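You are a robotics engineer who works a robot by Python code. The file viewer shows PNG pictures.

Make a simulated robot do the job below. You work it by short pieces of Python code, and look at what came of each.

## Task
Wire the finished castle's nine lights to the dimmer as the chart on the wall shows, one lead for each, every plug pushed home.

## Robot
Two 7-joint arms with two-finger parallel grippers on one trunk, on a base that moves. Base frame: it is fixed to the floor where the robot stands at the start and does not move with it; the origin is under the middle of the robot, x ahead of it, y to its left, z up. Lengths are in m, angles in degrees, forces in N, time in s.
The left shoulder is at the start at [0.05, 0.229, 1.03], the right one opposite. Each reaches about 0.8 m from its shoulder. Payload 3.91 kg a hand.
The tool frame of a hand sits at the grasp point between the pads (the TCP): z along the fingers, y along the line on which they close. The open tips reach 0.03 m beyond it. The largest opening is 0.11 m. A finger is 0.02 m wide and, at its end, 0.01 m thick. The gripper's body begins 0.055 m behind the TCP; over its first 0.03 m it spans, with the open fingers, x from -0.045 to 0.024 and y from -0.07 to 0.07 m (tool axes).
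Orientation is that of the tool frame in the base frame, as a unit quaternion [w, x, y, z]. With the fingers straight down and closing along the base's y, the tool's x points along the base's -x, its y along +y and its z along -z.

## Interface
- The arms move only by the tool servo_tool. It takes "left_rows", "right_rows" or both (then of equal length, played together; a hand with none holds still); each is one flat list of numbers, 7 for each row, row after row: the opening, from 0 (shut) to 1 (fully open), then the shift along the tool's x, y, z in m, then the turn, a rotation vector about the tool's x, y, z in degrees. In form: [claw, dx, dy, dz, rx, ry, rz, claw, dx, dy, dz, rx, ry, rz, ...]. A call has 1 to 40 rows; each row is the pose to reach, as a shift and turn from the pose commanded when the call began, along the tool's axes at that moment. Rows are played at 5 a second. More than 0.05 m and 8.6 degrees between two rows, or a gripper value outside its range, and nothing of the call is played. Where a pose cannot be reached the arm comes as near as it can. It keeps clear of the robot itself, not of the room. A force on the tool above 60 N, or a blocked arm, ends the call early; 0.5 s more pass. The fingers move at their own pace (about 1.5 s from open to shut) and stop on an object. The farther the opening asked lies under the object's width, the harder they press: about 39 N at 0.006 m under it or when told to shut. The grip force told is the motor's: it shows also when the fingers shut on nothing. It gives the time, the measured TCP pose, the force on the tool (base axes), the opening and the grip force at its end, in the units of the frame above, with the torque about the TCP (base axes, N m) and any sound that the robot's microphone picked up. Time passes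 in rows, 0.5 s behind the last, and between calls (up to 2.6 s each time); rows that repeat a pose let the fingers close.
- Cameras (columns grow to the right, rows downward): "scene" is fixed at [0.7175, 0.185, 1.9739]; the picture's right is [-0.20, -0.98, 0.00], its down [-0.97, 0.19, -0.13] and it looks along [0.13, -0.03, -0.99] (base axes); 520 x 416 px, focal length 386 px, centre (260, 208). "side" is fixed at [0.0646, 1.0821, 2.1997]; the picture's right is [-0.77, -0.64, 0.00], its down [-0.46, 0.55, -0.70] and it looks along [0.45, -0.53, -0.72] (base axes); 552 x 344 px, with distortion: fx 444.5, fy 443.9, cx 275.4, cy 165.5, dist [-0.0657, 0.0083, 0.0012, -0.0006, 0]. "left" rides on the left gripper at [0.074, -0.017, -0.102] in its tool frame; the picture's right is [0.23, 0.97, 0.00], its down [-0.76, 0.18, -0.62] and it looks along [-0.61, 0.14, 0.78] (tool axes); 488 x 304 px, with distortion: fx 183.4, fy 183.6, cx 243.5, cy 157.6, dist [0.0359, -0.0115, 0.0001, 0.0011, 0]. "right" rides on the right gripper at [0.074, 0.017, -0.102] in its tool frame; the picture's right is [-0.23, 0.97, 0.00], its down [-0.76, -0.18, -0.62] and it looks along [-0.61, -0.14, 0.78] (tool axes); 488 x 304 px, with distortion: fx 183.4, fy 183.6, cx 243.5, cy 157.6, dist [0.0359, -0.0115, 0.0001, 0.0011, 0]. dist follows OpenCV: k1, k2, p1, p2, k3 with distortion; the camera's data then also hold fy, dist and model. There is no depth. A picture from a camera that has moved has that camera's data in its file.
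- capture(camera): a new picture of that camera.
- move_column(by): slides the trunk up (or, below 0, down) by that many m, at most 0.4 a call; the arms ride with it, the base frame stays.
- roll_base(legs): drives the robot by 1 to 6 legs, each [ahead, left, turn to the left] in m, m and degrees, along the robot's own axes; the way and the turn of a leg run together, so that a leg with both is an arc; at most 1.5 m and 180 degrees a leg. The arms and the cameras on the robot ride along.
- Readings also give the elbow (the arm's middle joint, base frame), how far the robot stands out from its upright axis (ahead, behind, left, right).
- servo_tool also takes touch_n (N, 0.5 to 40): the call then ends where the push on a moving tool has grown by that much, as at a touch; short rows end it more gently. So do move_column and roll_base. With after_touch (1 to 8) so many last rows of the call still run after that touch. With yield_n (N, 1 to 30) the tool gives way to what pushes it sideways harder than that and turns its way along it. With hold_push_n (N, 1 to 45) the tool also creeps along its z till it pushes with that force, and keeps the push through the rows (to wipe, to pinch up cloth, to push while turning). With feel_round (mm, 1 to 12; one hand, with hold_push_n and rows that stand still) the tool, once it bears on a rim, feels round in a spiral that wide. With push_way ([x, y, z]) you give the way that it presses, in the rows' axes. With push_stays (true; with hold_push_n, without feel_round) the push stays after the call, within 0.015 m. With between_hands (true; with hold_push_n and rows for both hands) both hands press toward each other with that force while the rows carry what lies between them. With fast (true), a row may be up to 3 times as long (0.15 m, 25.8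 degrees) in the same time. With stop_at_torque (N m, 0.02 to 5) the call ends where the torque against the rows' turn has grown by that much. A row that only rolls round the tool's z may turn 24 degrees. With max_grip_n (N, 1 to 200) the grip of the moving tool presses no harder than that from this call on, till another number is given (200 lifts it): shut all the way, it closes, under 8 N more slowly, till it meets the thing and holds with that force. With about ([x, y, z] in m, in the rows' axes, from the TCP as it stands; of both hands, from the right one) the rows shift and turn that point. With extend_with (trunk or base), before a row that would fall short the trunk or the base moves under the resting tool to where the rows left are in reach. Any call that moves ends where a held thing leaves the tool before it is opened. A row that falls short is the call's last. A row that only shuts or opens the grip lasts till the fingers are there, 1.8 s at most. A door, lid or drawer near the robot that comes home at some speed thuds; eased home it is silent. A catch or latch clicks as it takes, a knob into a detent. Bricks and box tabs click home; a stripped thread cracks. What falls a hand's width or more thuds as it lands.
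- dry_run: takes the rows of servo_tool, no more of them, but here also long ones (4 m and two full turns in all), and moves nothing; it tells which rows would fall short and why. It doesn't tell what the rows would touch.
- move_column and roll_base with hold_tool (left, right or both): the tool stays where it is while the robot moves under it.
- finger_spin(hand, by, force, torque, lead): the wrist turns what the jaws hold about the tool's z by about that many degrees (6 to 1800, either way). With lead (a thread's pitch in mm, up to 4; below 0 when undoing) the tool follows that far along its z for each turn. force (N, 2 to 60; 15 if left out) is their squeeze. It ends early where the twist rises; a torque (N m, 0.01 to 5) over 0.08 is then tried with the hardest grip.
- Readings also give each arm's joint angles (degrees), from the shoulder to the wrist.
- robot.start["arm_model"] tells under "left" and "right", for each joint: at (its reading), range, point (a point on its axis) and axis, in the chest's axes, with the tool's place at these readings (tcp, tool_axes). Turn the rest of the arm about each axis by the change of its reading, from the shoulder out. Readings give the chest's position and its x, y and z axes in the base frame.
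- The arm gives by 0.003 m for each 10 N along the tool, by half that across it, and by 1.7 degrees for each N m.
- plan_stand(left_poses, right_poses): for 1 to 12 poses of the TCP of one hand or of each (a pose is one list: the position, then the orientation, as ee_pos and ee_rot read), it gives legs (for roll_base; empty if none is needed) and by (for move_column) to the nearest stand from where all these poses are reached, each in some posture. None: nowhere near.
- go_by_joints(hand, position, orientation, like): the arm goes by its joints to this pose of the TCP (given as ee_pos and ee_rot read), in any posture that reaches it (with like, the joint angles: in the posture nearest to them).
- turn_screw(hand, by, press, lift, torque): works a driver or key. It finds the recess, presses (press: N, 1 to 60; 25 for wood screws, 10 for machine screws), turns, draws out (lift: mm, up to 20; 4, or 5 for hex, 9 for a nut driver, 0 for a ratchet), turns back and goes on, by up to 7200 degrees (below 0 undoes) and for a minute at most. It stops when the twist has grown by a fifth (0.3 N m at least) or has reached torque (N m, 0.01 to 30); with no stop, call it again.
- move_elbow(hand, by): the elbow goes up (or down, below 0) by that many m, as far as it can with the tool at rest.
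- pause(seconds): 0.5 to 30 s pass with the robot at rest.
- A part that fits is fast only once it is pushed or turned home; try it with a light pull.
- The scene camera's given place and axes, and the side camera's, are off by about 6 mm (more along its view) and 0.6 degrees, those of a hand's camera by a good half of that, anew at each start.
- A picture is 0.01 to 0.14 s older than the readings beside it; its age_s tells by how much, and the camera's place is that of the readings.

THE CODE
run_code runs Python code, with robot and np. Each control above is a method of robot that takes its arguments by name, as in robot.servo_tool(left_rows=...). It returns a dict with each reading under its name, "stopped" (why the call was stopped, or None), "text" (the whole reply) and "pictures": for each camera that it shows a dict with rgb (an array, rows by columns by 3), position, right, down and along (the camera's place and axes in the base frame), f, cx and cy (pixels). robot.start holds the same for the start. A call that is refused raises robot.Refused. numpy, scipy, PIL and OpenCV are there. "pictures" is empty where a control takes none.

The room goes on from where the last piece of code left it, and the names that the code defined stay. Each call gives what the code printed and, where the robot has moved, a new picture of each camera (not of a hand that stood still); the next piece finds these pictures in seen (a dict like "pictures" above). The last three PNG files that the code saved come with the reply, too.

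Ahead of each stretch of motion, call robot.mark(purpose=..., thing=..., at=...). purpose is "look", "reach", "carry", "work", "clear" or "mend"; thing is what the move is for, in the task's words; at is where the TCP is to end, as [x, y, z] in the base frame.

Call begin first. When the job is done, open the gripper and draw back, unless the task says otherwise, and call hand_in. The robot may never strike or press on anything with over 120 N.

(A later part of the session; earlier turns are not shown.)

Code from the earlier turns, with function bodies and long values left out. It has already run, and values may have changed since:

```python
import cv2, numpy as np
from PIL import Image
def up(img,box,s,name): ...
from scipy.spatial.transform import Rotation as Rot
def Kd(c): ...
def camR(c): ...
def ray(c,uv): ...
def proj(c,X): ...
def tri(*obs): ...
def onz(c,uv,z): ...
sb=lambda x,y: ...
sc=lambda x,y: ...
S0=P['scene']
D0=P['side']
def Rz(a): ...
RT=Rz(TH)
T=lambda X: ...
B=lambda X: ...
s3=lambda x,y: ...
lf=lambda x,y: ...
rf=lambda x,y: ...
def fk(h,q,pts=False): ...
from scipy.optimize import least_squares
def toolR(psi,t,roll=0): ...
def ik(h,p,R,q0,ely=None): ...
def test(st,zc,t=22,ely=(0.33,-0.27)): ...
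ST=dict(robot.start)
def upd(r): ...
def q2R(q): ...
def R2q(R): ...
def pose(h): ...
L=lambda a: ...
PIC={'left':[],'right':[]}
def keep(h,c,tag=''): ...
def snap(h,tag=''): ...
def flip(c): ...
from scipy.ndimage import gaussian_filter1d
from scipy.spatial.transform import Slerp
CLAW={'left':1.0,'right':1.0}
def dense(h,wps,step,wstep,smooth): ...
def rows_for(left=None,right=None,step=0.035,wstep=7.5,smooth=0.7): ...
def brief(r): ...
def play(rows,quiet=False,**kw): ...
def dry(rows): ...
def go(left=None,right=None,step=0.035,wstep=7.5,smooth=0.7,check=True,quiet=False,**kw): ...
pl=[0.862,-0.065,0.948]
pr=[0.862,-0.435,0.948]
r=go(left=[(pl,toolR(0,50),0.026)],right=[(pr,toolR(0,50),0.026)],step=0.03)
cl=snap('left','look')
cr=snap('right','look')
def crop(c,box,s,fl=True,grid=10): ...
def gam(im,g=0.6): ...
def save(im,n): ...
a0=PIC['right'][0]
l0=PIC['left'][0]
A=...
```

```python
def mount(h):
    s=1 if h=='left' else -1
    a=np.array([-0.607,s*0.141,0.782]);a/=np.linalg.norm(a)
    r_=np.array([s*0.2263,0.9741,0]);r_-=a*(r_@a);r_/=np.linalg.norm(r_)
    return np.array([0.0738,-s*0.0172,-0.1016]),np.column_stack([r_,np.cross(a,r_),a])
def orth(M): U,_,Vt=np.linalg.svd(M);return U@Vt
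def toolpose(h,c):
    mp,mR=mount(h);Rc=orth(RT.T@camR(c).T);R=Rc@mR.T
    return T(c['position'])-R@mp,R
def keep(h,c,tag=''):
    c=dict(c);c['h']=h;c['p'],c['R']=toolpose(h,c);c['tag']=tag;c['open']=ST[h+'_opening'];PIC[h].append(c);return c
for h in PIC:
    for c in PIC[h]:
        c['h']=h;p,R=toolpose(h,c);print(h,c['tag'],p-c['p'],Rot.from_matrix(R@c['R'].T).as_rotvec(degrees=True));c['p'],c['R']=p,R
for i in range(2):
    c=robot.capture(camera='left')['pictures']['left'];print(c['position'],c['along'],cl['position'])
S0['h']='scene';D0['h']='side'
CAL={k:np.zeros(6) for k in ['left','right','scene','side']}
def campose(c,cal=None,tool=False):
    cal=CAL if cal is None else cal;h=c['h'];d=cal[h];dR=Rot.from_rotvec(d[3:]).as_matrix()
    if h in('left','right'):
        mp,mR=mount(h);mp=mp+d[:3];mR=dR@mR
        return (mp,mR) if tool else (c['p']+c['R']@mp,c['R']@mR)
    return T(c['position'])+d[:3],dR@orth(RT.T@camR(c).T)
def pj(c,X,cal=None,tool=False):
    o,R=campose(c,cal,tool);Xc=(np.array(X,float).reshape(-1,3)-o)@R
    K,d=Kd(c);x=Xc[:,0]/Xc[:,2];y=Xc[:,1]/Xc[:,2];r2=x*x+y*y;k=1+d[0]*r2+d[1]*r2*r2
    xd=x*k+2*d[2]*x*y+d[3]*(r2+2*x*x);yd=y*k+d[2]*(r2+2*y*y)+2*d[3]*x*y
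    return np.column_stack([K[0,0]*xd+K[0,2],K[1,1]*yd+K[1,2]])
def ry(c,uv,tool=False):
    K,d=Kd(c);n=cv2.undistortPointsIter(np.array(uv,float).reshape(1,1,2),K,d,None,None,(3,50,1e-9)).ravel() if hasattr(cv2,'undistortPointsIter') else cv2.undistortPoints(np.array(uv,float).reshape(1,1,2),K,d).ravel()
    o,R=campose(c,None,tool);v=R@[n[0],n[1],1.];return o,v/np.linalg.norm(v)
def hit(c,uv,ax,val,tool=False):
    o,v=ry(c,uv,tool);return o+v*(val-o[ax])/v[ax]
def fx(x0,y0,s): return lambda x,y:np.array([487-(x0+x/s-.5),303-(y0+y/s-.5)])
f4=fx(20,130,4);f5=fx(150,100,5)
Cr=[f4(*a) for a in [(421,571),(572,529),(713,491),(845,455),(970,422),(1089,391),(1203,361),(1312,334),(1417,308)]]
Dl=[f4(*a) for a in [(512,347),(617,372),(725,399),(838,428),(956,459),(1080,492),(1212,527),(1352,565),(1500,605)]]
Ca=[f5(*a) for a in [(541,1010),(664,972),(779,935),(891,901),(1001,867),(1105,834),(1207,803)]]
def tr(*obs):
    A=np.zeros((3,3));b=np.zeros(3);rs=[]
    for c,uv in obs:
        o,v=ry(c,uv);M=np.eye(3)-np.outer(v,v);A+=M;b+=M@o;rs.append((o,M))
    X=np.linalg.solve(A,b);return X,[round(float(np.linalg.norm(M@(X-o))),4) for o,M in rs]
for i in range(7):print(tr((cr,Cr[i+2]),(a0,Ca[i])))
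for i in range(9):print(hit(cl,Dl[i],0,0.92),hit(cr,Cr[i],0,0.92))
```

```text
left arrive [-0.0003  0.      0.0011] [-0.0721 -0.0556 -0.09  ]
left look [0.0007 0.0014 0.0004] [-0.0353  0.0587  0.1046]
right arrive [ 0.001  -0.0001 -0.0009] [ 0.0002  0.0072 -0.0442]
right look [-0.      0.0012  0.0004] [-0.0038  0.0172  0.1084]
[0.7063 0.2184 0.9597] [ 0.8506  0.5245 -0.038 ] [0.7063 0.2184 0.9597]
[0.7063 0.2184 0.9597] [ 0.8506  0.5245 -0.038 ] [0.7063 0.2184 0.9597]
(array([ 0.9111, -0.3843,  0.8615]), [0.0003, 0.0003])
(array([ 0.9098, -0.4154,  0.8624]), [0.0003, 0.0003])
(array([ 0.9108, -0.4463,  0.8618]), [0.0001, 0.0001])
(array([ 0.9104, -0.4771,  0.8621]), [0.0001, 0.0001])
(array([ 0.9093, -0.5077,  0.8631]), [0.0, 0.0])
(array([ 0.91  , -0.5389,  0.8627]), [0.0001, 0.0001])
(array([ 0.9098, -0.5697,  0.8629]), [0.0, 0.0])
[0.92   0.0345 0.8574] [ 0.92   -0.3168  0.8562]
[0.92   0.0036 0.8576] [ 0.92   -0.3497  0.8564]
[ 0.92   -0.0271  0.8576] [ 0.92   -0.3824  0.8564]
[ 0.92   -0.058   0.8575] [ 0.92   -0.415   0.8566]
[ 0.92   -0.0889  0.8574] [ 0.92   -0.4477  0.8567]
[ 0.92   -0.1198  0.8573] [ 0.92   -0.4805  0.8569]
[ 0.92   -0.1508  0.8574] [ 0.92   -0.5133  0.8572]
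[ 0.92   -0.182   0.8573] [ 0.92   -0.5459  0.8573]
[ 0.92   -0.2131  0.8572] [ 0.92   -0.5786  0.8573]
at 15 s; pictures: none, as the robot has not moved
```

```python
def sample(c,X,tool=False):
    sh=X.shape[:-1];uv=pj(c,X.reshape(-1,3),tool=tool).astype(np.float32).reshape(sh+(2,))
    return cv2.remap(c['rgb'].astype(np.float32),uv[...,0],uv[...,1],cv2.INTER_CUBIC,borderMode=cv2.BORDER_REPLICATE)
def ring(c,X0,w=0.003,rad=0.0036):
    """refine a socket's centre in a picture; returns pixel, score"""
    px=0.0001;n=int((w+0.0062)/px);g=np.arange(-n,n+1)*px
    X=np.zeros((2*n+1,2*n+1,3))+X0;X[...,1]-=g[None,:];X[...,2]-=g[:,None]
    im=sample(c,X).mean(2)
    m=60;gg=np.arange(-m,m+1)*px;rr=np.hypot(gg[:,None],gg[None,:])
    t=np.exp(-(rr-rad)**2/(2*0.0007**2))-0.3*(rr<0.0024)
    s=cv2.matchTemplate(im,t.astype(np.float32),cv2.TM_CCOEFF_NORMED)
    i,j=np.unravel_index(s.argmax(),s.shape)
    return pj(c,X[i+m,j+m])[0],float(s.max())
for nm,c,U in [('Cr',cr,Cr),('Dl',cl,Dl),('Ca',a0,Ca)]:
    for i in range(len(U)):
        uv,s=ring(c,hit(c,U[i],0,0.91));print(nm,i,np.round(uv-U[i],2),round(s,2),end=' | ')
        if np.linalg.norm(uv-U[i])<1:U[i]=uv
    print()
fl5=fx(180,130,5)
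LM={'cTFL':[(cr,f4(246,472)),(l0,fl5(1195,512)),(S0,sb(676,572)),(D0,sc(657,428))],
'cTFR':[(cr,f4(1492,177)),(a0,f5(1279,670)),(S0,sb(1021,333)),(D0,sc(754,205))],
'cBFR':[(cr,f4(1531,418)),(a0,f5(1313,908))],
'cBFL':[(l0,fl5(1104,543)),(D0,sc(655,475))],
'cTBL':[(a0,f5(236,597)),(cl,f4(1393,268)),(S0,sb(498,315)),(D0,sc(403,375))],
'dTFL':[(cl,f4(453,228)),(l0,fl5(416,343)),(S0,sb(258,848)),(D0,sc(510,752))],
'dBFL':[(cl,f4(416,460)),(l0,fl5(409,384)),(D0,sc(513,803))],
'dTFR':[(cl,f4(1641,500)),(l0,fl5(1056,481)),(S0,sb(609,615)),(D0,sc(634,472))],
'dTBL':[(cl,f4(632,170)),(l0,fl5(443,183)),(S0,sb(181,736)),(D0,sc(388,725))],
'dTBR':[(cl,f4(1412,335)),(cr,f4(267,357)),(S0,sb(533,503)),(D0,sc(521,453))],
'tNL':[(S0,sb(410,1266)),(D0,sc(878,1005))],'tNR':[(S0,sb(1292,645)),(D0,sc(1072,283))],
'tBL':[(S0,sb(18,653)),(l0,fl5(356,56))],
'p1L':[(S0,sb(265,933)),(D0,sc(554,850)),(l0,fl5(326,448)),(cl,fx(20,230,12)(355,318))],
'p1R':[(S0,sb(958,458)),(D0,sc(773,310)),(cr,fx(340,250,12)(430,280))],
'spire':[(S0,sb(850,55)),(D0,sc(545,52)),(a0,f5(699,128))],'blue':[(S0,sb(606,212)),(D0,sc(468,178)),(a0,f5(294,201))]}
SO=[('c',i,cr,Cr[i]) for i in range(9)]+[('d',i,cl,Dl[i]) for i in range(9)]+[('c',i+2,a0,Ca[i]) for i in range(7)]
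f8=fx(180,120,8)
FO=[(cr,1,1,f8(374,552)),(cr,-1,1,f8(668,487)),(cr,-1,-1,f8(617,335)),(cl,1,1,f8(350,518)),(cl,1,-1,f8(399,355)),(cl,-1,1,f8(627,583)),
(a0,1,1,fx(110,130,8)(451,579)),(a0,1,-1,fx(110,130,8)(456,400)),(a0,-1,1,fx(290,100,8)(205,558)),(a0,-1,-1,fx(290,100,8)(123,405)),
(l0,1,1,fx(120,100,8)(441,595)),(l0,1,-1,fx(120,100,8)(519,455)),(l0,-1,1,fx(300,130,8)(117,603)),(l0,-1,-1,fx(300,130,8)(110,420))]
l0['open']=0.11;a0['open']=0.11
PAN={'d':np.array([0.91,0.03,0.862,0,0.031]),'c':np.array([0.91,-0.32,0.862,0,0.031])}
FG=np.array([0.01,0.0,0.03])
def sock(k,i,pan=None):
    p=(PAN if pan is None else pan)[k];return p[:3]+(i)*p[4]*np.array([np.sin(p[3]),-np.cos(p[3]),0])
EXTRA=[]
def BA(show=True):
    global FG,LMX
    names=list(LM);cams=list(CAL)
    x0=np.concatenate([CAL[k] for k in cams]+[PAN['d'],PAN['c'],FG]+[tr(*LM[n])[0] for n in names])
    def un(x): return {k:x[6*i:6*i+6] for i,k in enumerate(cams)},{'d':x[24:29],'c':x[29:34]},x[34:37],{n:x[37+3*i:40+3*i] for i,n in enumerate(names)}
    def f(x,parts=False):
        cal,pan,fg,lm=un(x);r={}
        r['prior']=np.concatenate([cal[k]/(np.array([.0025]*3+[.005]*3) if k in('left','right') else np.array([.006]*3+[.01]*3)) for k in cams]+[(fg-[0.01,0,0.03])/[.001,.0005,.0007]])
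        r['sock']=np.concatenate([(pj(c,sock(k,i,pan),cal)[0]-uv)/0.25 for k,i,c,uv in SO])
        r['fing']=np.concatenate([(pj(c,[sx*fg[0],sy*(c['open']/2+fg[1]),fg[2]],cal,True)[0]-uv)/0.5 for c,sy,sx,uv in FO])
        for n in names:r[n]=np.concatenate([(pj(c,lm[n],cal)[0]-uv)/0.6 for c,uv in LM[n]])
        zs=[lm[n][2] for n in ['tNL','tNR','tBL','cBFR','cBFL','dBFL']]
        r['flat']=(np.array(zs)-np.mean(zs))/0.0005
        for j,e in enumerate(EXTRA):r['e%d'%j]=np.atleast_1d(e(cal,pan,fg,lm))
        return r if parts else np.concatenate(list(r.values()))
    s=least_squares(f,x0,loss='soft_l1',f_scale=1.5,x_scale=0.01)
    cal,pan,FG,LMX=un(s.x);CAL.update(cal);PAN.update(pan)
    sd=np.sqrt(np.diag(np.linalg.inv(s.jac.T@s.jac)))
    for k in cams:print(k,CAL[k][:3]*1000,np.degrees(CAL[k][3:]))
    print(PAN,FG,'sd',sd[24:34]*1000)
    if show:
        r=f(s.x,True)
        for n in r:print(n,LMX.get(n,''),np.round(r[n],1))
BA()
```

```text
Cr 0 [-0.42 -0.12] 0.92 | Cr 1 [-0.18 -0.3 ] 0.93 | Cr 2 [-0.04 -0.21] 0.93 | Cr 3 [-0.04 -0.21] 0.83 | Cr 4 [-0.23 -0.15] 0.87 | Cr 5 [-0.03 -0.2 ] 0.94 | Cr 6 [ 0.02 -0.41] 0.88 | Cr 7 [-0.03 -0.19] 0.96 | Cr 8 [-0.2  -0.14] 0.93 | 
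Dl 0 [-0.26 -0.06] 0.87 | Dl 1 [-0.07 -0.12] 0.93 | Dl 2 [-0.08 -0.12] 0.92 | Dl 3 [ 0.04 -0.2 ] 0.93 | Dl 4 [0. 0.] 0.91 | Dl 5 [-0.2  -0.16] 0.92 | Dl 6 [-0.1  -0.14] 0.95 | Dl 7 [ 0.02 -0.11] 0.96 | Dl 8 [-0.11 -0.15] 0.95 | 
Ca 0 [-0.26 -0.52] 0.5 | Ca 1 [-0.04 -0.24] 0.91 | Ca 2 [-0.28 -0.24] 0.95 | Ca 3 [-0.08 -0.05] 0.95 | Ca 4 [ 0.09 -0.34] 0.74 | Ca 5 [-0.17 -0.18] 0.89 | Ca 6 [-0.1 -0.2] 0.9 | 
code14:64: RuntimeWarning: invalid value encountered in sqrt
  sd=np.sqrt(np.diag(np.linalg.inv(s.jac.T@s.jac)))
left [-3.2004 -0.0662 -2.2805] [-0.1741  0.0499 -0.0269]
right [-4.659  -1.7554  7.8197] [ 0.003  -0.0697  0.3069]
scene [ 2.0065 -5.1042 -6.5976] [-0.6112  0.1437  0.3015]
side [ 1.4298 -1.7719  0.909 ] [ 0.0427  0.1345 -0.0014]
{'d': array([ 1.066 ,  0.1277,  0.7808, -0.0031,  0.0551]), 'c': array([ 0.9193, -0.3247,  0.8608, -0.0045,  0.0309])} [0.0092 0.0009 0.0298] sd [   nan    nan    nan 3.0978    nan 1.2325 0.4602 0.638  3.809  0.1438]
prior  [-1.3 -0.  -0.9 -0.6  0.2 -0.1 -1.9 -0.7  3.1  0.  -0.2  1.1  0.3 -0.9 -1.1 -1.1  0.3  0.5  0.2 -0.3  0.2  0.1  0.2 -0.  -0.8  1.8 -0.3]
sock  [ 0.1  0.4  0.   0.3 -0.1  0.4 -0.3  0.   0.6 -0.1  0.  -0.1  0.1 -0.2  0.1 -0.6  0.5 -0.6  0.1  0.4  0.1 -0.1 -0.1 -0.2 -0.2  0.3 -0.2 -0.3  0.3  0.3  0.1
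 -0.2 -0.2 -0.2  0.1  0.2  0.  -0.6  0.4 -0.5  0.  -0.2 -1.1  0.2 -0.6  1.3 -0.3  0.2 -0.1  0.5]
fing  [ 0.1 -0.3 -0.8 -0.3 -0.   1.7 -0.  -0.3 -0.4 -2.7 -0.   1.1 -0.2 -0.4 -0.3  1.6  0.4 -0.3  0.6 -1.7  0.2 -0.4  0.7  0.2  0.4  1.6 -0.9 -0. ]
cTFL [ 0.9215 -0.2945  0.89  ] [ 0.2 -0.3 -0.4 -0.2 -0.3 -1.7 -0.7 -0.4]
cTFR [ 0.9215 -0.6031  0.8889] [-0.1 -0.9  0.2  1.5  0.5  0.8  0.2  0. ]
cBFR [ 0.9204 -0.6015  0.8221] [ 0.6 -1.  -0.8  0.9]
cBFL [ 0.9246 -0.299   0.8221] [-0.4  0.2 -0.1  1.2]
cTBL [ 1.1501 -0.2961  0.8892] [ 0.6 -0.1 -0.1 -0.2  0.3 -0.3 -0.3 -0.3]
dTFL [0.921  0.0587 0.8894] [-0.2 -0.1 -0.   0.4 -0.1  0.9  0.2 -0.1]
dBFL [0.9228 0.0595 0.8221] [-0.5  0.1  1.  -0.5  0.4  0.9]
dTFR [ 0.9211 -0.2356  0.8913] [-0.5  0.1  0.8  0.1 -0.6 -0.4 -0.1  0.7]
dTBL [1.0184 0.059  0.89  ] [ 0.5 -0.2  0.2  0.2  0.4 -0.2 -0.3 -1. ]
dTBR [ 1.0187 -0.2382  0.89  ] [ 0.6 -1.3  0.3  0.8  0.2 -0.4  0.6 -1.2]
tNL [0.6211 0.142  0.8219] [-0.4  1.2 -0.4 -3.1]
tNR [ 0.6214 -0.6561  0.8221] [-0.3 -0.3  0.7  0. ]
tBL [1.1578 0.1373 0.822 ] [ 0.6 -0.   0.5  0.6]
p1L [0.8776 0.0961 0.8278] [ 0.7 -0.2  0.1  1.4  0.  -0.1 -0.1  0.2]
p1R [ 0.8818 -0.531   0.8265] [-0.6 -0.1  0.3  0.7 -0.2  0.1]
spire [ 1.0981 -0.5427  1.0675] [-0.2  0.3 -0.5 -0.  -0.4  0.2]
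blue [ 1.0987 -0.3587  1.067 ] [ 0.1  0.1 -0.2 -0.1 -0.   0. ]
flat  [-0.2  0.  -0.   0.1  0.   0.1]
at 15 s; pictures: none, as the robot has not moved
```

```python
def onface(cal,pan,fg,lm):
    r=[]
    for k,ns in [('d',['dTFL','dBFL','dTFR']),('c',['cTFL','cTFR','cBFR','cBFL'])]:
        n=np.array([np.cos(pan[k][3]),np.sin(pan[k][3]),0])
        r+=[(lm[a]-pan[k][:3])@n/0.0012 for a in ns]
    r.append((pan['d'][4]-pan['c'][4])/0.0002)
    return np.array(r)
EXTRA=[onface];PAN['d']=np.array([0.92,0.03,0.862,0,0.031])
BA()
ZT=0.822
def topview(c,u0,u1,v0,v1,z,px=0.0005):
    us=np.arange(u1,u0,-px);vs=np.arange(v1,v0,-px)
    X=np.zeros((len(us),len(vs),3));X[...,0]=us[:,None];X[...,1]=vs[None,:];X[...,2]=z
    return np.clip(sample(c,X),0,255).astype(np.uint8)
save(topview(S0,0.6,1.05,-0.68,0.17,ZT+0.007),'a.png')
```

```text
left [-3.3158  0.0684 -2.3446] [-0.1365  0.1181  0.0152]
right [-4.5451 -1.9012  8.1995] [-0.0304 -0.1523  0.259 ]
scene [ 2.3434 -5.7927 -8.094 ] [-0.57    0.1747  0.2623]
side [ 1.9806 -2.8497  0.4086] [ 0.0557  0.1486 -0.0324]
{'d': array([ 0.9212,  0.0356,  0.8607, -0.0042,  0.031 ]), 'c': array([ 0.9204, -0.3242,  0.8602, -0.0032,  0.031 ])} [0.0092 0.0009 0.0299] sd [1.3026 0.6531 0.6122 2.9338 0.1549 1.1236 0.4117 0.566  3.4386 0.1235]
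prior  [-1.3  0.  -0.9 -0.5  0.4  0.1 -1.8 -0.8  3.3 -0.1 -0.5  0.9  0.4 -1.  -1.3 -1.   0.3  0.5  0.3 -0.5  0.1  0.1  0.3 -0.1 -0.8  1.7 -0.2]
sock  [-0.   0.4 -0.1  0.3 -0.3  0.4 -0.4 -0.   0.5 -0.2 -0.  -0.1  0.1 -0.3  0.1 -0.8  0.6 -0.7  0.1  0.4  0.1 -0.2 -0.1 -0.3 -0.2  0.2 -0.1 -0.3  0.3  0.3  0.1
 -0.2 -0.2 -0.2  0.1  0.2  0.6 -0.6  0.8 -0.5  0.3 -0.2 -1.   0.3 -0.6  1.4 -0.4  0.4 -0.3  0.7]
fing  [ 0.1 -0.3 -0.8 -0.3 -0.   1.7 -0.1 -0.3 -0.5 -2.7  0.   1.1 -0.  -0.3 -0.3  1.7  0.2 -0.3  0.4 -1.6  0.2 -0.5  0.6  0.2  0.6  1.6 -0.7  0. ]
cTFL [ 0.9209 -0.2949  0.8901] [ 0.3 -0.4 -0.6 -0.1  0.  -1.9 -0.7 -0.5]
cTFR [ 0.9201 -0.6011  0.8899] [ 0.1 -0.4 -0.2  0.8  0.2  1.1  0.2  0.2]
cBFR [ 0.9198 -0.6002  0.8232] [ 0.7 -0.7 -1.1  0.5]
cBFL [ 0.9219 -0.2978  0.8232] [-0.1 -0.8  0.5  1.4]
cTBL [ 1.1492 -0.2961  0.8893] [ 0.5 -0.6 -0.2  0.1  0.2 -0.4 -0.3 -0.3]
dTFL [0.9209 0.0585 0.8893] [-0.3 -0.2 -0.   0.7 -0.2  0.8  0.  -0.1]
dBFL [0.9216 0.0586 0.8231] [-0.4  0.3  0.7 -0.8  0.8  0.6]
dTFR [ 0.9203 -0.2353  0.8915] [-0.7  0.2  1.2  0.1 -0.7 -0.3 -0.1  0.8]
dTBL [1.0178 0.0586 0.8899] [ 0.5 -0.2  0.2  0.2  0.5 -0.2 -0.3 -1. ]
dTBR [ 1.0184 -0.2383  0.8899] [ 0.4 -1.1  0.3  0.6  0.2 -0.7  0.4 -1.2]
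tNL [0.621  0.1417 0.823 ] [-0.3  1.3 -0.5 -3.4]
tNR [ 0.6209 -0.6546  0.8231] [-0.2 -0.3  0.6  0. ]
tBL [1.1566 0.1366 0.8231] [0.6 0.1 0.5 0.8]
p1L [0.8772 0.0957 0.8281] [ 0.7 -0.2  0.1  1.3 -0.1  0.  -0.   0.2]
p1R [ 0.8808 -0.5298  0.8278] [-0.6 -0.1  0.3  0.7 -0.2  0.1]
spire [ 1.0968 -0.5418  1.0677] [-0.3  0.3 -0.6  0.  -0.4  0.3]
blue [ 1.0975 -0.3585  1.0672] [ 0.1  0.1 -0.2 -0.1 -0.   0. ]
flat  [-0.2  0.  -0.   0.2  0.2 -0.1]
e0  [-0.4  0.2  0.2  0.3  0.5  0.2  1.1 -0. ]
at 15 s; pictures: a.png
```

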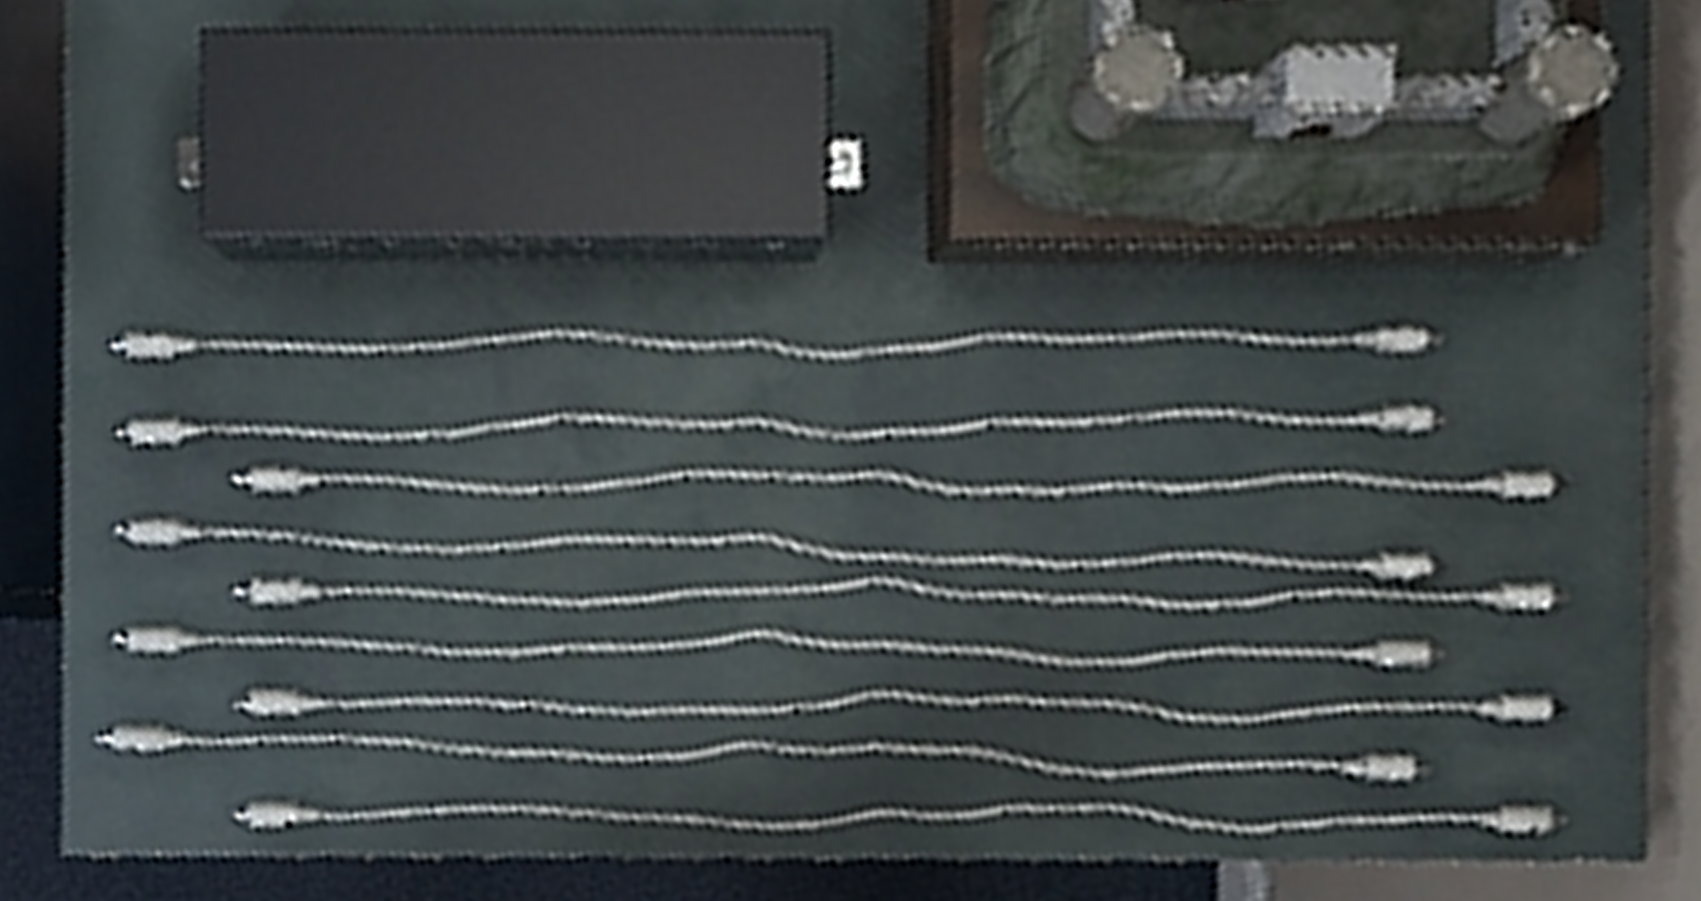

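```python
fc=fx(340,250,12)
obs=[(-1,60,fc(228,222)),(1,60,fc(510,132)),(1,120,fc(585,187)),(-1,120,fc(283,280)),(-1,180,fc(328,397)),(1,180,fc(641,292)),(-1,240,fc(320,428)),(1,240,fc(615,335))]
for zt in [0.821,0.822,0.823]:
    def f(x):
        c=np.array([x[0],x[1],zt+x[4]*0.866]);d=np.array([np.sin(x[2]),-np.cos(x[2]),0]);e=np.array([np.cos(x[2]),np.sin(x[2]),0])
        return np.concatenate([pj(cr,c+s*x[3]*d+x[4]*(np.cos(np.radians(a))*e+np.sin(np.radians(a))*np.array([0,0,1])))[0]-uv for s,a,uv in obs])
    s=least_squares(f,[0.88,-0.53,0,0.012,0.007],x_scale=0.01);print(zt,s.x,np.round(s.fun,1))
    zc=zt+s.x[4]*.866
    print(' pin',hit(cr,fc(668,200),2,zc),'relief',hit(cr,fc(130,368),2,zc))
# castle rock / tower
print('rock top FR',tr((cr,f4(1233,46)),(a0,f5(990,478))),'rock foot FR',hit(a0,f5(1115,657),2,0.89),'foot mid',hit(a0,f5(760,795),2,0.89))
print('gate foot',tr((cr,f4(890,107)),(a0,f5(668,578))))
print('tower top',tr((S0,sb(944,255)),(D0,sc(679,135))))
print('rock front edge', tr((cr,f4(1215,90)),(a0,f5(975,535))))
```

```text
0.821 [ 0.883  -0.5304 -0.0001  0.0118  0.006 ] [ 0.7 -0.  -0.  -0.2 -0.3 -0.2 -0.4 -0.1 -0.7  0.7 -0.   0.   0.6 -0.2  0.2  0. ]
 pin [ 0.8829 -0.5509  0.8262] relief [ 0.8829 -0.5081  0.8262]
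0.822 [ 0.882  -0.5296 -0.0001  0.0117  0.0059] [ 0.7 -0.  -0.  -0.2 -0.3 -0.2 -0.4 -0.1 -0.7  0.7 -0.   0.   0.6 -0.2  0.2  0. ]
 pin [ 0.8819 -0.5499  0.8271] relief [ 0.8819 -0.5074  0.8271]
0.823 [ 0.8809 -0.5287 -0.0001  0.0116  0.0059] [ 0.7 -0.  -0.  -0.2 -0.3 -0.2 -0.4 -0.1 -0.7  0.7 -0.   0.   0.6 -0.2  0.2  0. ]
 pin [ 0.8809 -0.549   0.8281] relief [ 0.8809 -0.5067  0.8281]
rock top FR (array([ 0.9807, -0.5712,  0.9323]), [0.0011, 0.0011]) rock foot FR [ 0.9417 -0.5711  0.89  ] foot mid [ 0.928  -0.4526  0.89  ]
gate foot (array([ 0.9582, -0.4477,  0.9364]), [0.0002, 0.0002])
tower top (array([ 0.9737, -0.5414,  1.0038]), [0.0, 0.0])
rock front edge (array([ 0.9706, -0.5556,  0.9201]), [0.0013, 0.0013])
at 15 s; pictures: none, as the robot has not moved
```

```python
from scipy.ndimage import uniform_filter,gaussian_filter
for uv in [(77,228),(47,284),(428,177),(487,247),(40,300)]:
    print(uv,hit(cr,uv,0,0.024,True))
# rock: sweep in u for (v,z) cells
vs=np.arange(-0.40,-0.59,-0.001);zs=np.arange(0.95,0.885,-0.001);us=np.arange(0.92,0.99,0.001);sc_=[]
for u in us:
    X=np.zeros((len(zs),len(vs),3));X[...,0]=u-(0.92-zs[:,None])*0.6;X[...,1]=vs[None,:];X[...,2]=zs[:,None]
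    a=sample(cr,X).mean(2);b=sample(a0,X).mean(2)
    a=a-gaussian_filter(a,4);b=b-gaussian_filter(b,4);w=(11,25)
    sc_.append(uniform_filter(a*b,w)/np.sqrt(uniform_filter(a*a,w)*uniform_filter(b*b,w)))
sc_=np.array(sc_);U=us[sc_.argmax(0)]-(0.92-zs[:,None])*0.6
for i in range(15,62,6):print('z',round(zs[i],3),np.round(U[i,10::20],3),np.round(sc_.max(0)[i,10::20],1))
print(vs[10::20])
```

```text
(77, 228) [ 0.024  -0.0555 -0.0574]
(47, 284) [ 0.024  -0.0509 -0.0747]
(428, 177) [ 0.024   0.0545 -0.0579]
(487, 247) [ 0.024   0.0519 -0.0761]
(40, 300) [ 0.024  -0.0495 -0.0784]
z 0.935 [0.969 0.956 0.957 0.958 0.966 0.95  0.951 0.955 0.957] [0.4 0.6 0.9 0.5 0.1 0.5 0.8 0.4 0.9]
z 0.929 [0.983 0.947 0.947 0.949 0.943 0.945 0.946 0.959 0.963] [0.4 0.4 0.9 0.2 0.3 0.6 0.9 0.7 0.9]
z 0.923 [0.988 0.958 0.946 0.984 0.942 0.943 0.945 0.956 0.962] [0.1 0.4 0.7 0.2 0.4 0.8 1.  0.9 0.8]
z 0.917 [0.935 0.962 0.94  0.943 0.94  0.942 0.942 0.951 0.956] [0.1 0.3 0.6 0.2 0.7 0.9 1.  0.8 0.9]
z 0.911 [0.938 0.966 0.937 0.937 0.937 0.939 0.941 0.949 0.963] [0.3 0.3 0.8 0.3 0.8 1.  0.9 0.7 0.5]
z 0.905 [0.935 0.934 0.933 0.932 0.935 0.936 0.938 0.944 0.975] [0.7 0.6 0.9 0.5 0.9 1.  0.9 0.7 0.2]
z 0.899 [0.933 0.933 0.93  0.931 0.934 0.936 0.937 0.94  0.965] [0.9 0.9 0.9 0.9 0.9 0.9 0.9 0.8 0.6]
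z 0.893 [0.932 0.928 0.927 0.932 0.932 0.934 0.935 0.937 0.917] [0.8 0.7 0.7 0.7 0.9 0.9 0.9 0.8 0.5]
[-0.41 -0.43 -0.45 -0.47 -0.49 -0.51 -0.53 -0.55 -0.57]
at 15 s; pictures: none, as the robot has not moved
```

```python
POSE={}
CAM={}
def sync(tag='',hs=('left','right')):
    for h in hs:
        c=keep(h,robot.capture(camera=h)['pictures'][h],tag);CAM[h]=c;POSE[h]=(c['p'],c['R'])
def pose(h): return POSE[h]
def play(rows,quiet=False,tag='',**kw):
    r=upd(robot.servo_tool(**{h+'_rows':L(np.array(M).ravel()) for h,M in rows.items()},**kw))
    for h,M in rows.items():CLAW[h]=float(np.array(M)[-1][0])
    sync(tag)
    if not quiet:brief(r)
    return r
sync('look2')
ZT=0.822;TILT=7
def tips(h): p,R=POSE[h];return p+R[:,2]*0.03
def at_tips(F,R): return np.array(F,float)-R[:,2]*0.03
# plug places from the first scene picture (u,v)
pxl=[(150,347),(156,432),(273,480),(154,531),(274,592),(151,639),(275,702),(137,739),(275,816)]
pxr=[(1401,339),(1404,418),(1527,485),(1405,566),(1526,598),(1405,654),(1526,708),(1388,768),(1526,819)]
PL={'left':[np.array([1.05-y*.0005,0.17-x*.0005]) for x,y in pxl],'right':[np.array([1.05-y*.0005,0.17-x*.0005]) for x,y in pxr]}
print(PL)
chest=T(ST['chest position'])
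for g in PL['left'][-3:]:
    R=toolR(90,TILT);print(ik('left',at_tips([g[0],g[1],ZT],R)-chest,R,np.array([47,24,-60,100,30,-98,140.])))
for g in PL['right'][-3:]:
    R=toolR(-90,TILT);print(ik('right',at_tips([g[0],g[1],ZT],R)-chest,R,np.array([5,10,10,100,0,-98,70.])))
Rl=toolR(90,TILT);Rr=toolR(-90,TILT,4)
pl=at_tips([0.877,0.093,ZT+0.028],Rl);pr=at_tips([0.876,-0.527,ZT+0.028],Rr)
robot.mark(purpose="reach",thing="both plugs of the first lead",at=L(B(pl)))
r=go(left=[([0.858,0.05,0.93],toolR(60,20),0.026),(pl,Rl)],right=[([0.852,-0.505,0.925],toolR(-60,20),0.028),(pr,Rr)],tag='hover1')
print(tips('left'),tips('right'))
def both(n='a.png',box=(150,110,340,260),s=5):
    save(np.hstack([crop(CAM[h],box,s) for h in ['left','right']]),n)
both()
```

```text
{'left': [array([0.8765, 0.095 ]), array([0.834, 0.092]), array([0.81  , 0.0335]), array([0.7845, 0.093 ]), array([0.754, 0.033]), array([0.7305, 0.0945]), array([0.699 , 0.0325]), array([0.6805, 0.1015]), array([0.642 , 0.0325])], 'right': [array([ 0.8805, -0.5305]), array([ 0.841, -0.532]), array([ 0.8075, -0.5935]), array([ 0.767 , -0.5325]), array([ 0.751, -0.593]), array([ 0.723 , -0.5325]), array([ 0.696, -0.593]), array([ 0.666, -0.524]), array([ 0.6405, -0.593 ])]}
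(array([  32.635 ,   29.2788,  -59.4532,  102.6197,   38.7128, -100.5796,  146.921 ]), np.float64(3.0331428015483854e-08), array([ 0.209 ,  0.3656, -0.2293]))
(array([ 29.1544,  42.0978, -57.3801, 109.5202,  42.4627, -95.646 , 144.1962]), np.float64(6.505487490847673e-08), array([ 0.177 ,  0.4243, -0.2055]))
(array([  27.3008,   33.1699,  -61.7214,  113.426 ,   36.4832, -102.1479,  153.4874]), np.float64(6.305647929297699e-08), array([ 0.1819,  0.3839, -0.2348]))
(array([   8.1037,   18.8501,   23.106 ,   91.6022,    7.7459, -103.6001,   66.0917]), np.float64(3.244958678393945e-08), array([ 0.1092, -0.3365, -0.2854]))
(array([   0.8487,   11.2404,   19.9467,  105.3918,    3.8771, -107.6018,   71.0115]), np.float64(3.3481738116202396e-08), array([ 0.0733, -0.2961, -0.3024]))
(array([  -1.5908,   17.0286,   28.399 ,  101.8712,    9.909 , -105.0624,   64.2383]), np.float64(4.5185923484554856e-08), array([ 0.0594, -0.3288, -0.294 ]))
t=18.0 stopped=None
 left p=[0.8778 0.0882 0.8785] F=[-0.3 -0.9 -0.1] open=0.0262 grip=0.1 elbow=[0.62 0.22 1.12] q=[ 60.  24. -72.  61.  58. -85. 126.]
 right p=[ 0.8724 -0.5243  0.8808] F=[-0.2 -0.5  0.6] open=0.0271 grip=0.0 elbow=[ 0.59 -0.38  1.04] q=[ 42.   6.  23.  58. -16. -92.  66.]
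 {"left joints allow a turn about the tool's z of": [300.0, -50.0], "right joints allow a turn about the tool's z of": [120.0, -270.0]}
[0.8786 0.0904 0.8481] [ 0.8747 -0.5278  0.8509]
at 18 s; pictures: scene, right, left, side, a.png
```

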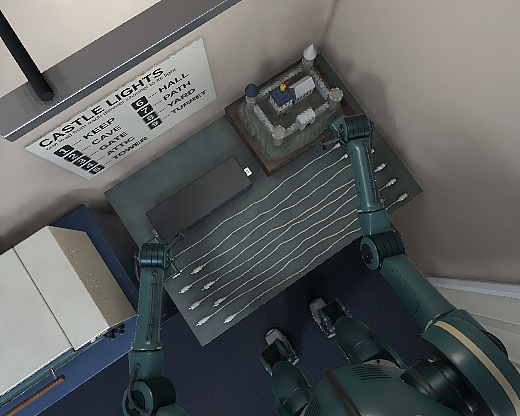

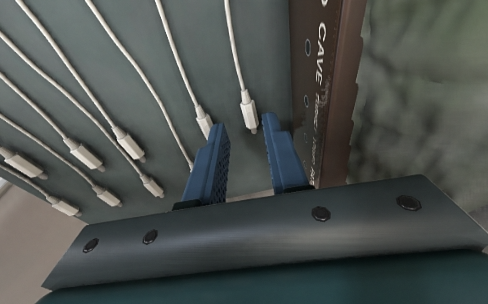

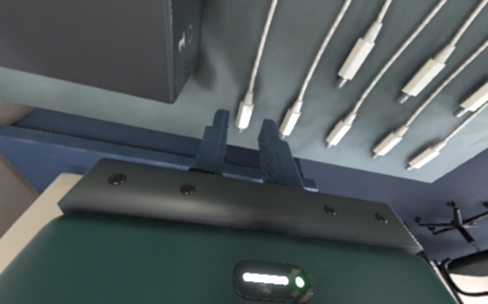

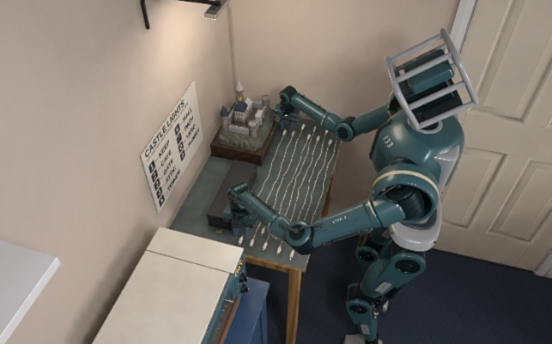

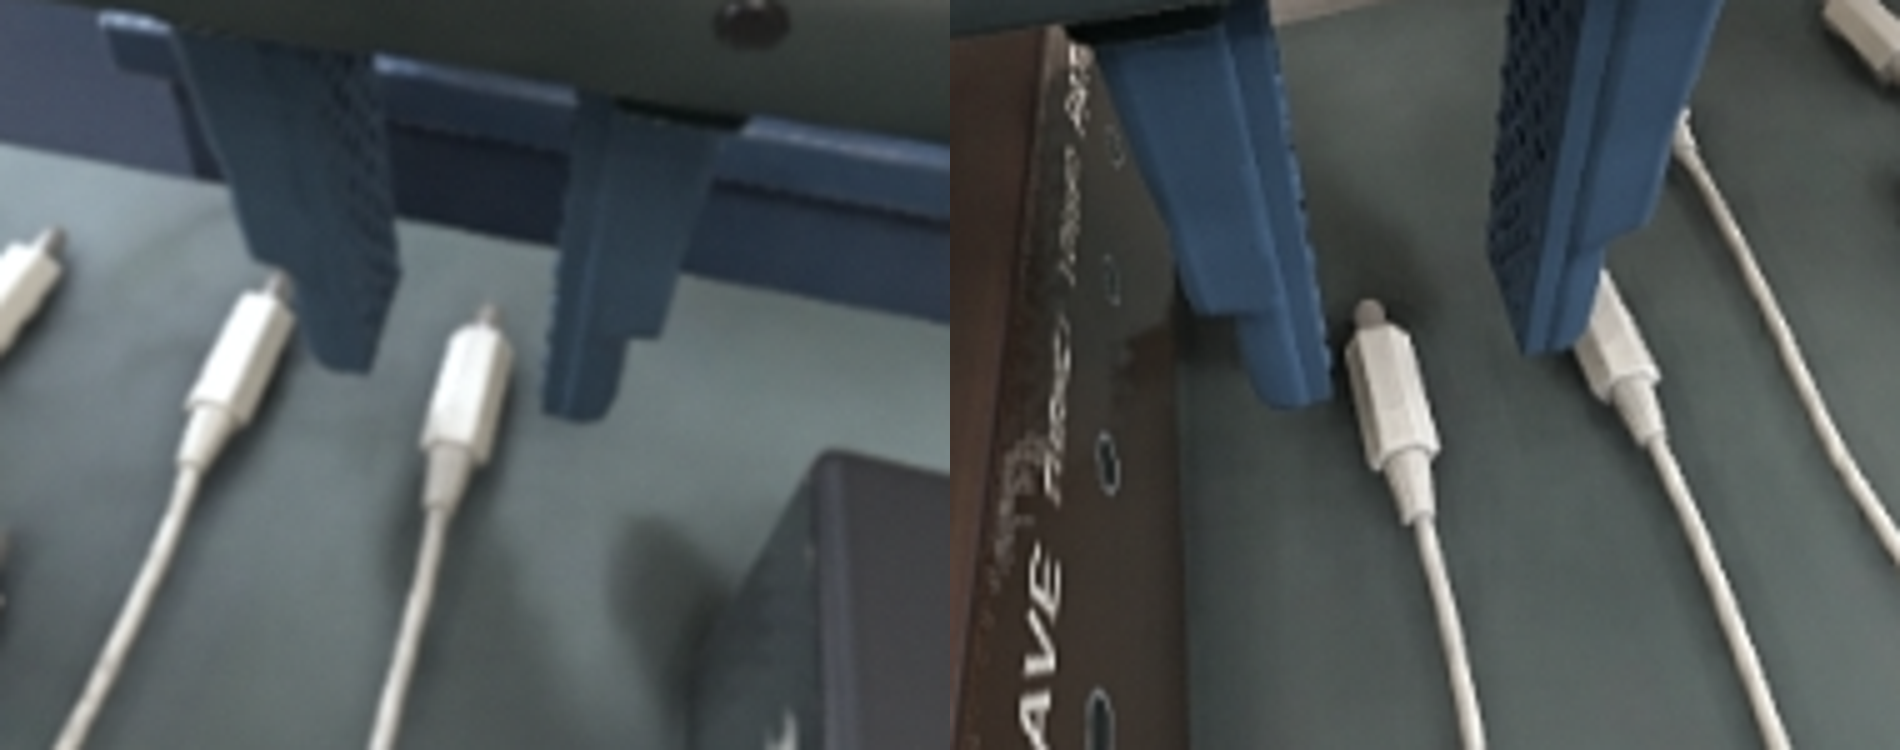

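```python
from scipy.ndimage import map_coordinates
GEO=dict(hl=0.0118,R=0.006,r0=0.0044,r1=0.0029,rl=0.010,pr=0.00275,pl=0.009)
def parts(g=None):
    g=GEO if g is None else g
    a6=np.radians(np.arange(6)*60);a=np.radians(np.arange(16)*22.5)
    rg=lambda x,r,a:np.column_stack([np.full(len(a),x),r*np.cos(a),r*np.sin(a)])
    return [np.vstack([rg(-g['hl'],g['R'],a6),rg(g['hl'],g['R'],a6)]),np.vstack([rg(-g['hl'],g['r0'],a),rg(-g['hl']-g['rl'],g['r1'],a)]),
            np.vstack([rg(g['hl'],g['pr'],a),rg(g['hl']+g['pl']-0.0007,g['pr'],a),rg(g['hl']+g['pl'],g['pr']-0.0007,a)])]
def fingerboxes(c):
    o=c['open']/2;out=[]
    for s in(1,-1):
        for th,z1 in[(0.0105,0.030),(0.016,0.011)]:
            out.append(np.array([[x,s*(o+y),z] for x in(-.0095,.0095) for y in(0.0005,th) for z in(-0.05,z1)]))
    return [cv2.convexHull(pj(c,b,tool=True).astype(np.float32)) for b in out]
def inside(hull,uv,m=0): return np.array([cv2.pointPolygonTest(hull,(float(a),float(b)),True)>-m for a,b in uv])
def edgepts(c,C,R,rng=2.5,g=None,pin=True,tool=False):
    Ps=parts(g);uvs=[pj(c,C+p@R.T,tool=tool).astype(np.float32) for p in Ps];hs=[cv2.convexHull(u) for u in uvs]
    cab=cv2.convexHull(pj(c,C+np.array([[x,y,z] for x in(-0.022,-0.04) for y in(-.0025,.0025) for z in(-.002,.002)])@R.T,tool=tool).astype(np.float32))
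    fb=fingerboxes(c) if c['h'] in('left','right') else []
    im=c['rgb'].astype(float)[...,:2].mean(2);out=[]
    for k in range(3 if pin else 2):
        idx=cv2.convexHull(uvs[k],returnPoints=False).ravel();cen=uvs[k].mean(0)
        for i,j in zip(idx,np.roll(idx,-1)):
            e=uvs[k][j]-uvs[k][i];ln=np.linalg.norm(e)
            if ln<0.05:continue
            n=np.array([e[1],-e[0]])/ln
            if n@(uvs[k][i]-cen)<0:n=-n
            m=max(1,int(round(ln)))
            for t in (np.arange(m)+.5)/m:
                uv=uvs[k][i]+e*t
                if any(inside(hs[q],[uv],0.7)[0] for q in range(3) if q!=k and not(q==2 and k==0)) or inside(cab,[uv],.7)[0] or any(inside(f,[uv],1.0)[0] for f in fb):continue
                if not(3<uv[0]<im.shape[1]-4 and 3<uv[1]<im.shape[0]-4):continue
                s=np.arange(-rng-.5,rng+.51,0.1);pr_=map_coordinates(im,[uv[1]+s*n[1],uv[0]+s*n[0]],order=1)
                gr=gaussian_filter1d(pr_[:-10]-pr_[10:],2);b=gr.argmax()
                if gr[b]<(12 if k<2 else 8) or b==0 or b==len(gr)-1:continue
                out.append((k,i,j,t,n,uv+n*s[5+b],np.sqrt(ln/m)))
    return out
def plugR(yaw,pitch=0,roll=0): return Rot.from_euler('ZYX',[yaw,pitch,roll]).as_matrix()
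def eres(c,C,R,E,g=None,tool=False):
    Ps=parts(g);X=np.array([Ps[k][i]*(1-t)+Ps[k][j]*t for k,i,j,t,n,uv,w in E])
    p=pj(c,C+X@R.T,tool=tool);return np.array([(a-e[5])@e[4] for a,e in zip(p,E)]),np.array([e[6] for e in E])
def whiteness(c,C,R,tool=False):
    X=np.array([[x,y,0.002] for x in np.linspace(-.011,.011,8) for y in(-.003,0,.003)]+[[x,0,0] for x in(-.015,-.018,-.021)])
    O=np.array([[x,y,0] for x in np.linspace(-.011,.011,6) for y in(-.0095,.0095)]+[[.019,y,0.002] for y in(-.004,0,.004)]*2+[[-.02,y,0] for y in(-.006,.006)]*2)
    im=c['rgb'][...,0].astype(float);f=lambda X:map_coordinates(im,pj(c,C+X@R.T,tool=tool).T[::-1],order=1).mean()
    return f(X)-f(O)
def findplug(c,uv0,yaw0,z=None,search=0.008,dyaw=12):
    z=ZT+0.0052 if z is None else z;best=None
    if search>0:
        best=max(((whiteness(c,np.array([uv0[0]+a,uv0[1]+b,z]),plugR(yaw0+np.radians(y))),a,b,y) for a in np.arange(-search,search+1e-6,0.002) for b in np.arange(-search,search+1e-6,0.002) for y in np.arange(-dyaw,dyaw+1,6)))
        x=np.array([uv0[0]+best[1],uv0[1]+best[2],yaw0+np.radians(best[3]),0,0])
    else:x=np.array([uv0[0],uv0[1],yaw0,0,0])
    for rng in(3,2,1.5,1.2):
        E=edgepts(c,np.array([x[0],x[1],z]),plugR(x[2]),rng,pin=False)
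        def f(x):
            r,w=eres(c,np.array([x[0],x[1],z]),plugR(x[2]),E);return np.r_[(r+x[3])*w,x[3]*2,x[4]]
        s=least_squares(f,x,loss='soft_l1',f_scale=0.3,x_scale=[.001,.001,.05,1,1]);x=s.x
    return np.array([x[0],x[1],z]),x[2],(len(E),round(float(np.sqrt(np.mean(s.fun**2))),2),round(x[3],2))
def overlay(c,items,cen=None,half=35,s=10,tool=False,extra=None):
    if cen is None:cen=pj(c,items[0][0],tool=tool)[0]
    x0=int(np.clip(round(cen[0])-half,0,c['rgb'].shape[1]-2*half));y0=int(np.clip(round(cen[1])-half,0,c['rgb'].shape[0]-2*half))
    im=crop(c,(x0,y0,x0+2*half,y0+2*half),s,False).copy();tp=lambda uv:np.round((np.array(uv)-[x0,y0]+.5)*s-.5).astype(np.int32)
    for C,R in items:
        for p in parts():cv2.polylines(im,[cv2.convexHull(tp(pj(c,C+p@R.T,tool=tool)))],True,(255,0,0),1)
    for pts in (extra or []):cv2.polylines(im,[tp(pts)],True,(0,255,0),1)
    return np.ascontiguousarray(im[::-1,::-1])
hl_,hr_=CAM['left'],CAM['right'];ims=[]
for h,c,yaw in[('left',hl_,90),('right',hr_,-90),('left',cl,90),('right',cr,-90)]:
    C,y,q=findplug(c,PL[h][0],np.radians(yaw));print(h,c['tag'],C,np.degrees(y),q);ims.append(overlay(c,[(C,plugR(y))]))
save(np.vstack([np.hstack(ims[:2]),np.hstack(ims[2:])]),'a.png')
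for h,c,yaw in[('left',hl_,90),('right',hr_,-90)]:
    for k in range(1,7):
        try:
            C,y,q=findplug(c,PL[h][k],np.radians(yaw));print(h,k,C,C[:2]-PL[h][k],round(np.degrees(y),1),q)
        except Exception as ex:print(h,k,'fail')
```

```text
left hover1 [0.8786 0.0936 0.8272] 90.21822226132097 (79, 0.28, np.float64(-0.13))
right hover1 [ 0.8806 -0.5307  0.8272] -89.3365486690284 (85, 0.33, np.float64(-0.15))
left look [0.879  0.0963 0.8272] 89.59439581766904 (58, 0.33, np.float64(-0.38))
right look [ 0.882  -0.5298  0.8272] -88.79764098676715 (65, 0.26, np.float64(-0.33))
left 1 [0.8362 0.0931 0.8272] [0.0022 0.0011] 90.1 (61, 0.26, np.float64(-0.03))
left 2 [0.8123 0.0311 0.8272] [ 0.0023 -0.0024] 90.5 (123, 0.2, np.float64(0.03))
left 3 [0.7865 0.091  0.8272] [ 0.002 -0.002] 88.6 (76, 0.25, np.float64(-0.17))
left 4 [0.7564 0.0319 0.8272] [ 0.0024 -0.0011] 89.7 (96, 0.28, np.float64(-0.82))
left 5 [0.7322 0.0929 0.8272] [ 0.0017 -0.0016] 89.4 (54, 0.28, np.float64(-0.86))
left 6 [0.6981 0.0386 0.8272] [-0.0009  0.0061] 90.3 (40, 0.25, np.float64(0.59))
right 1 [ 0.8413 -0.5364  0.8272] [ 0.0003 -0.0044] -88.4 (37, 0.25, np.float64(-0.04))
right 2 fail
right 3 [ 0.767  -0.5331  0.8272] [ 0.     -0.0006] -92.3 (84, 0.24, np.float64(-0.39))
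right 4 [ 0.7516 -0.594   0.8272] [ 0.0006 -0.001 ] -91.1 (52, 0.24, np.float64(-0.42))
right 5 [ 0.7228 -0.5325  0.8272] [-0.0002 -0.    ] -91.4 (17, 0.47, np.float64(-0.54))
right 6 [ 0.6954 -0.5939  0.8272] [-0.0006 -0.0009] -92.8 (30, 0.3, np.float64(-0.41))
at 18 s; pictures: a.png
```

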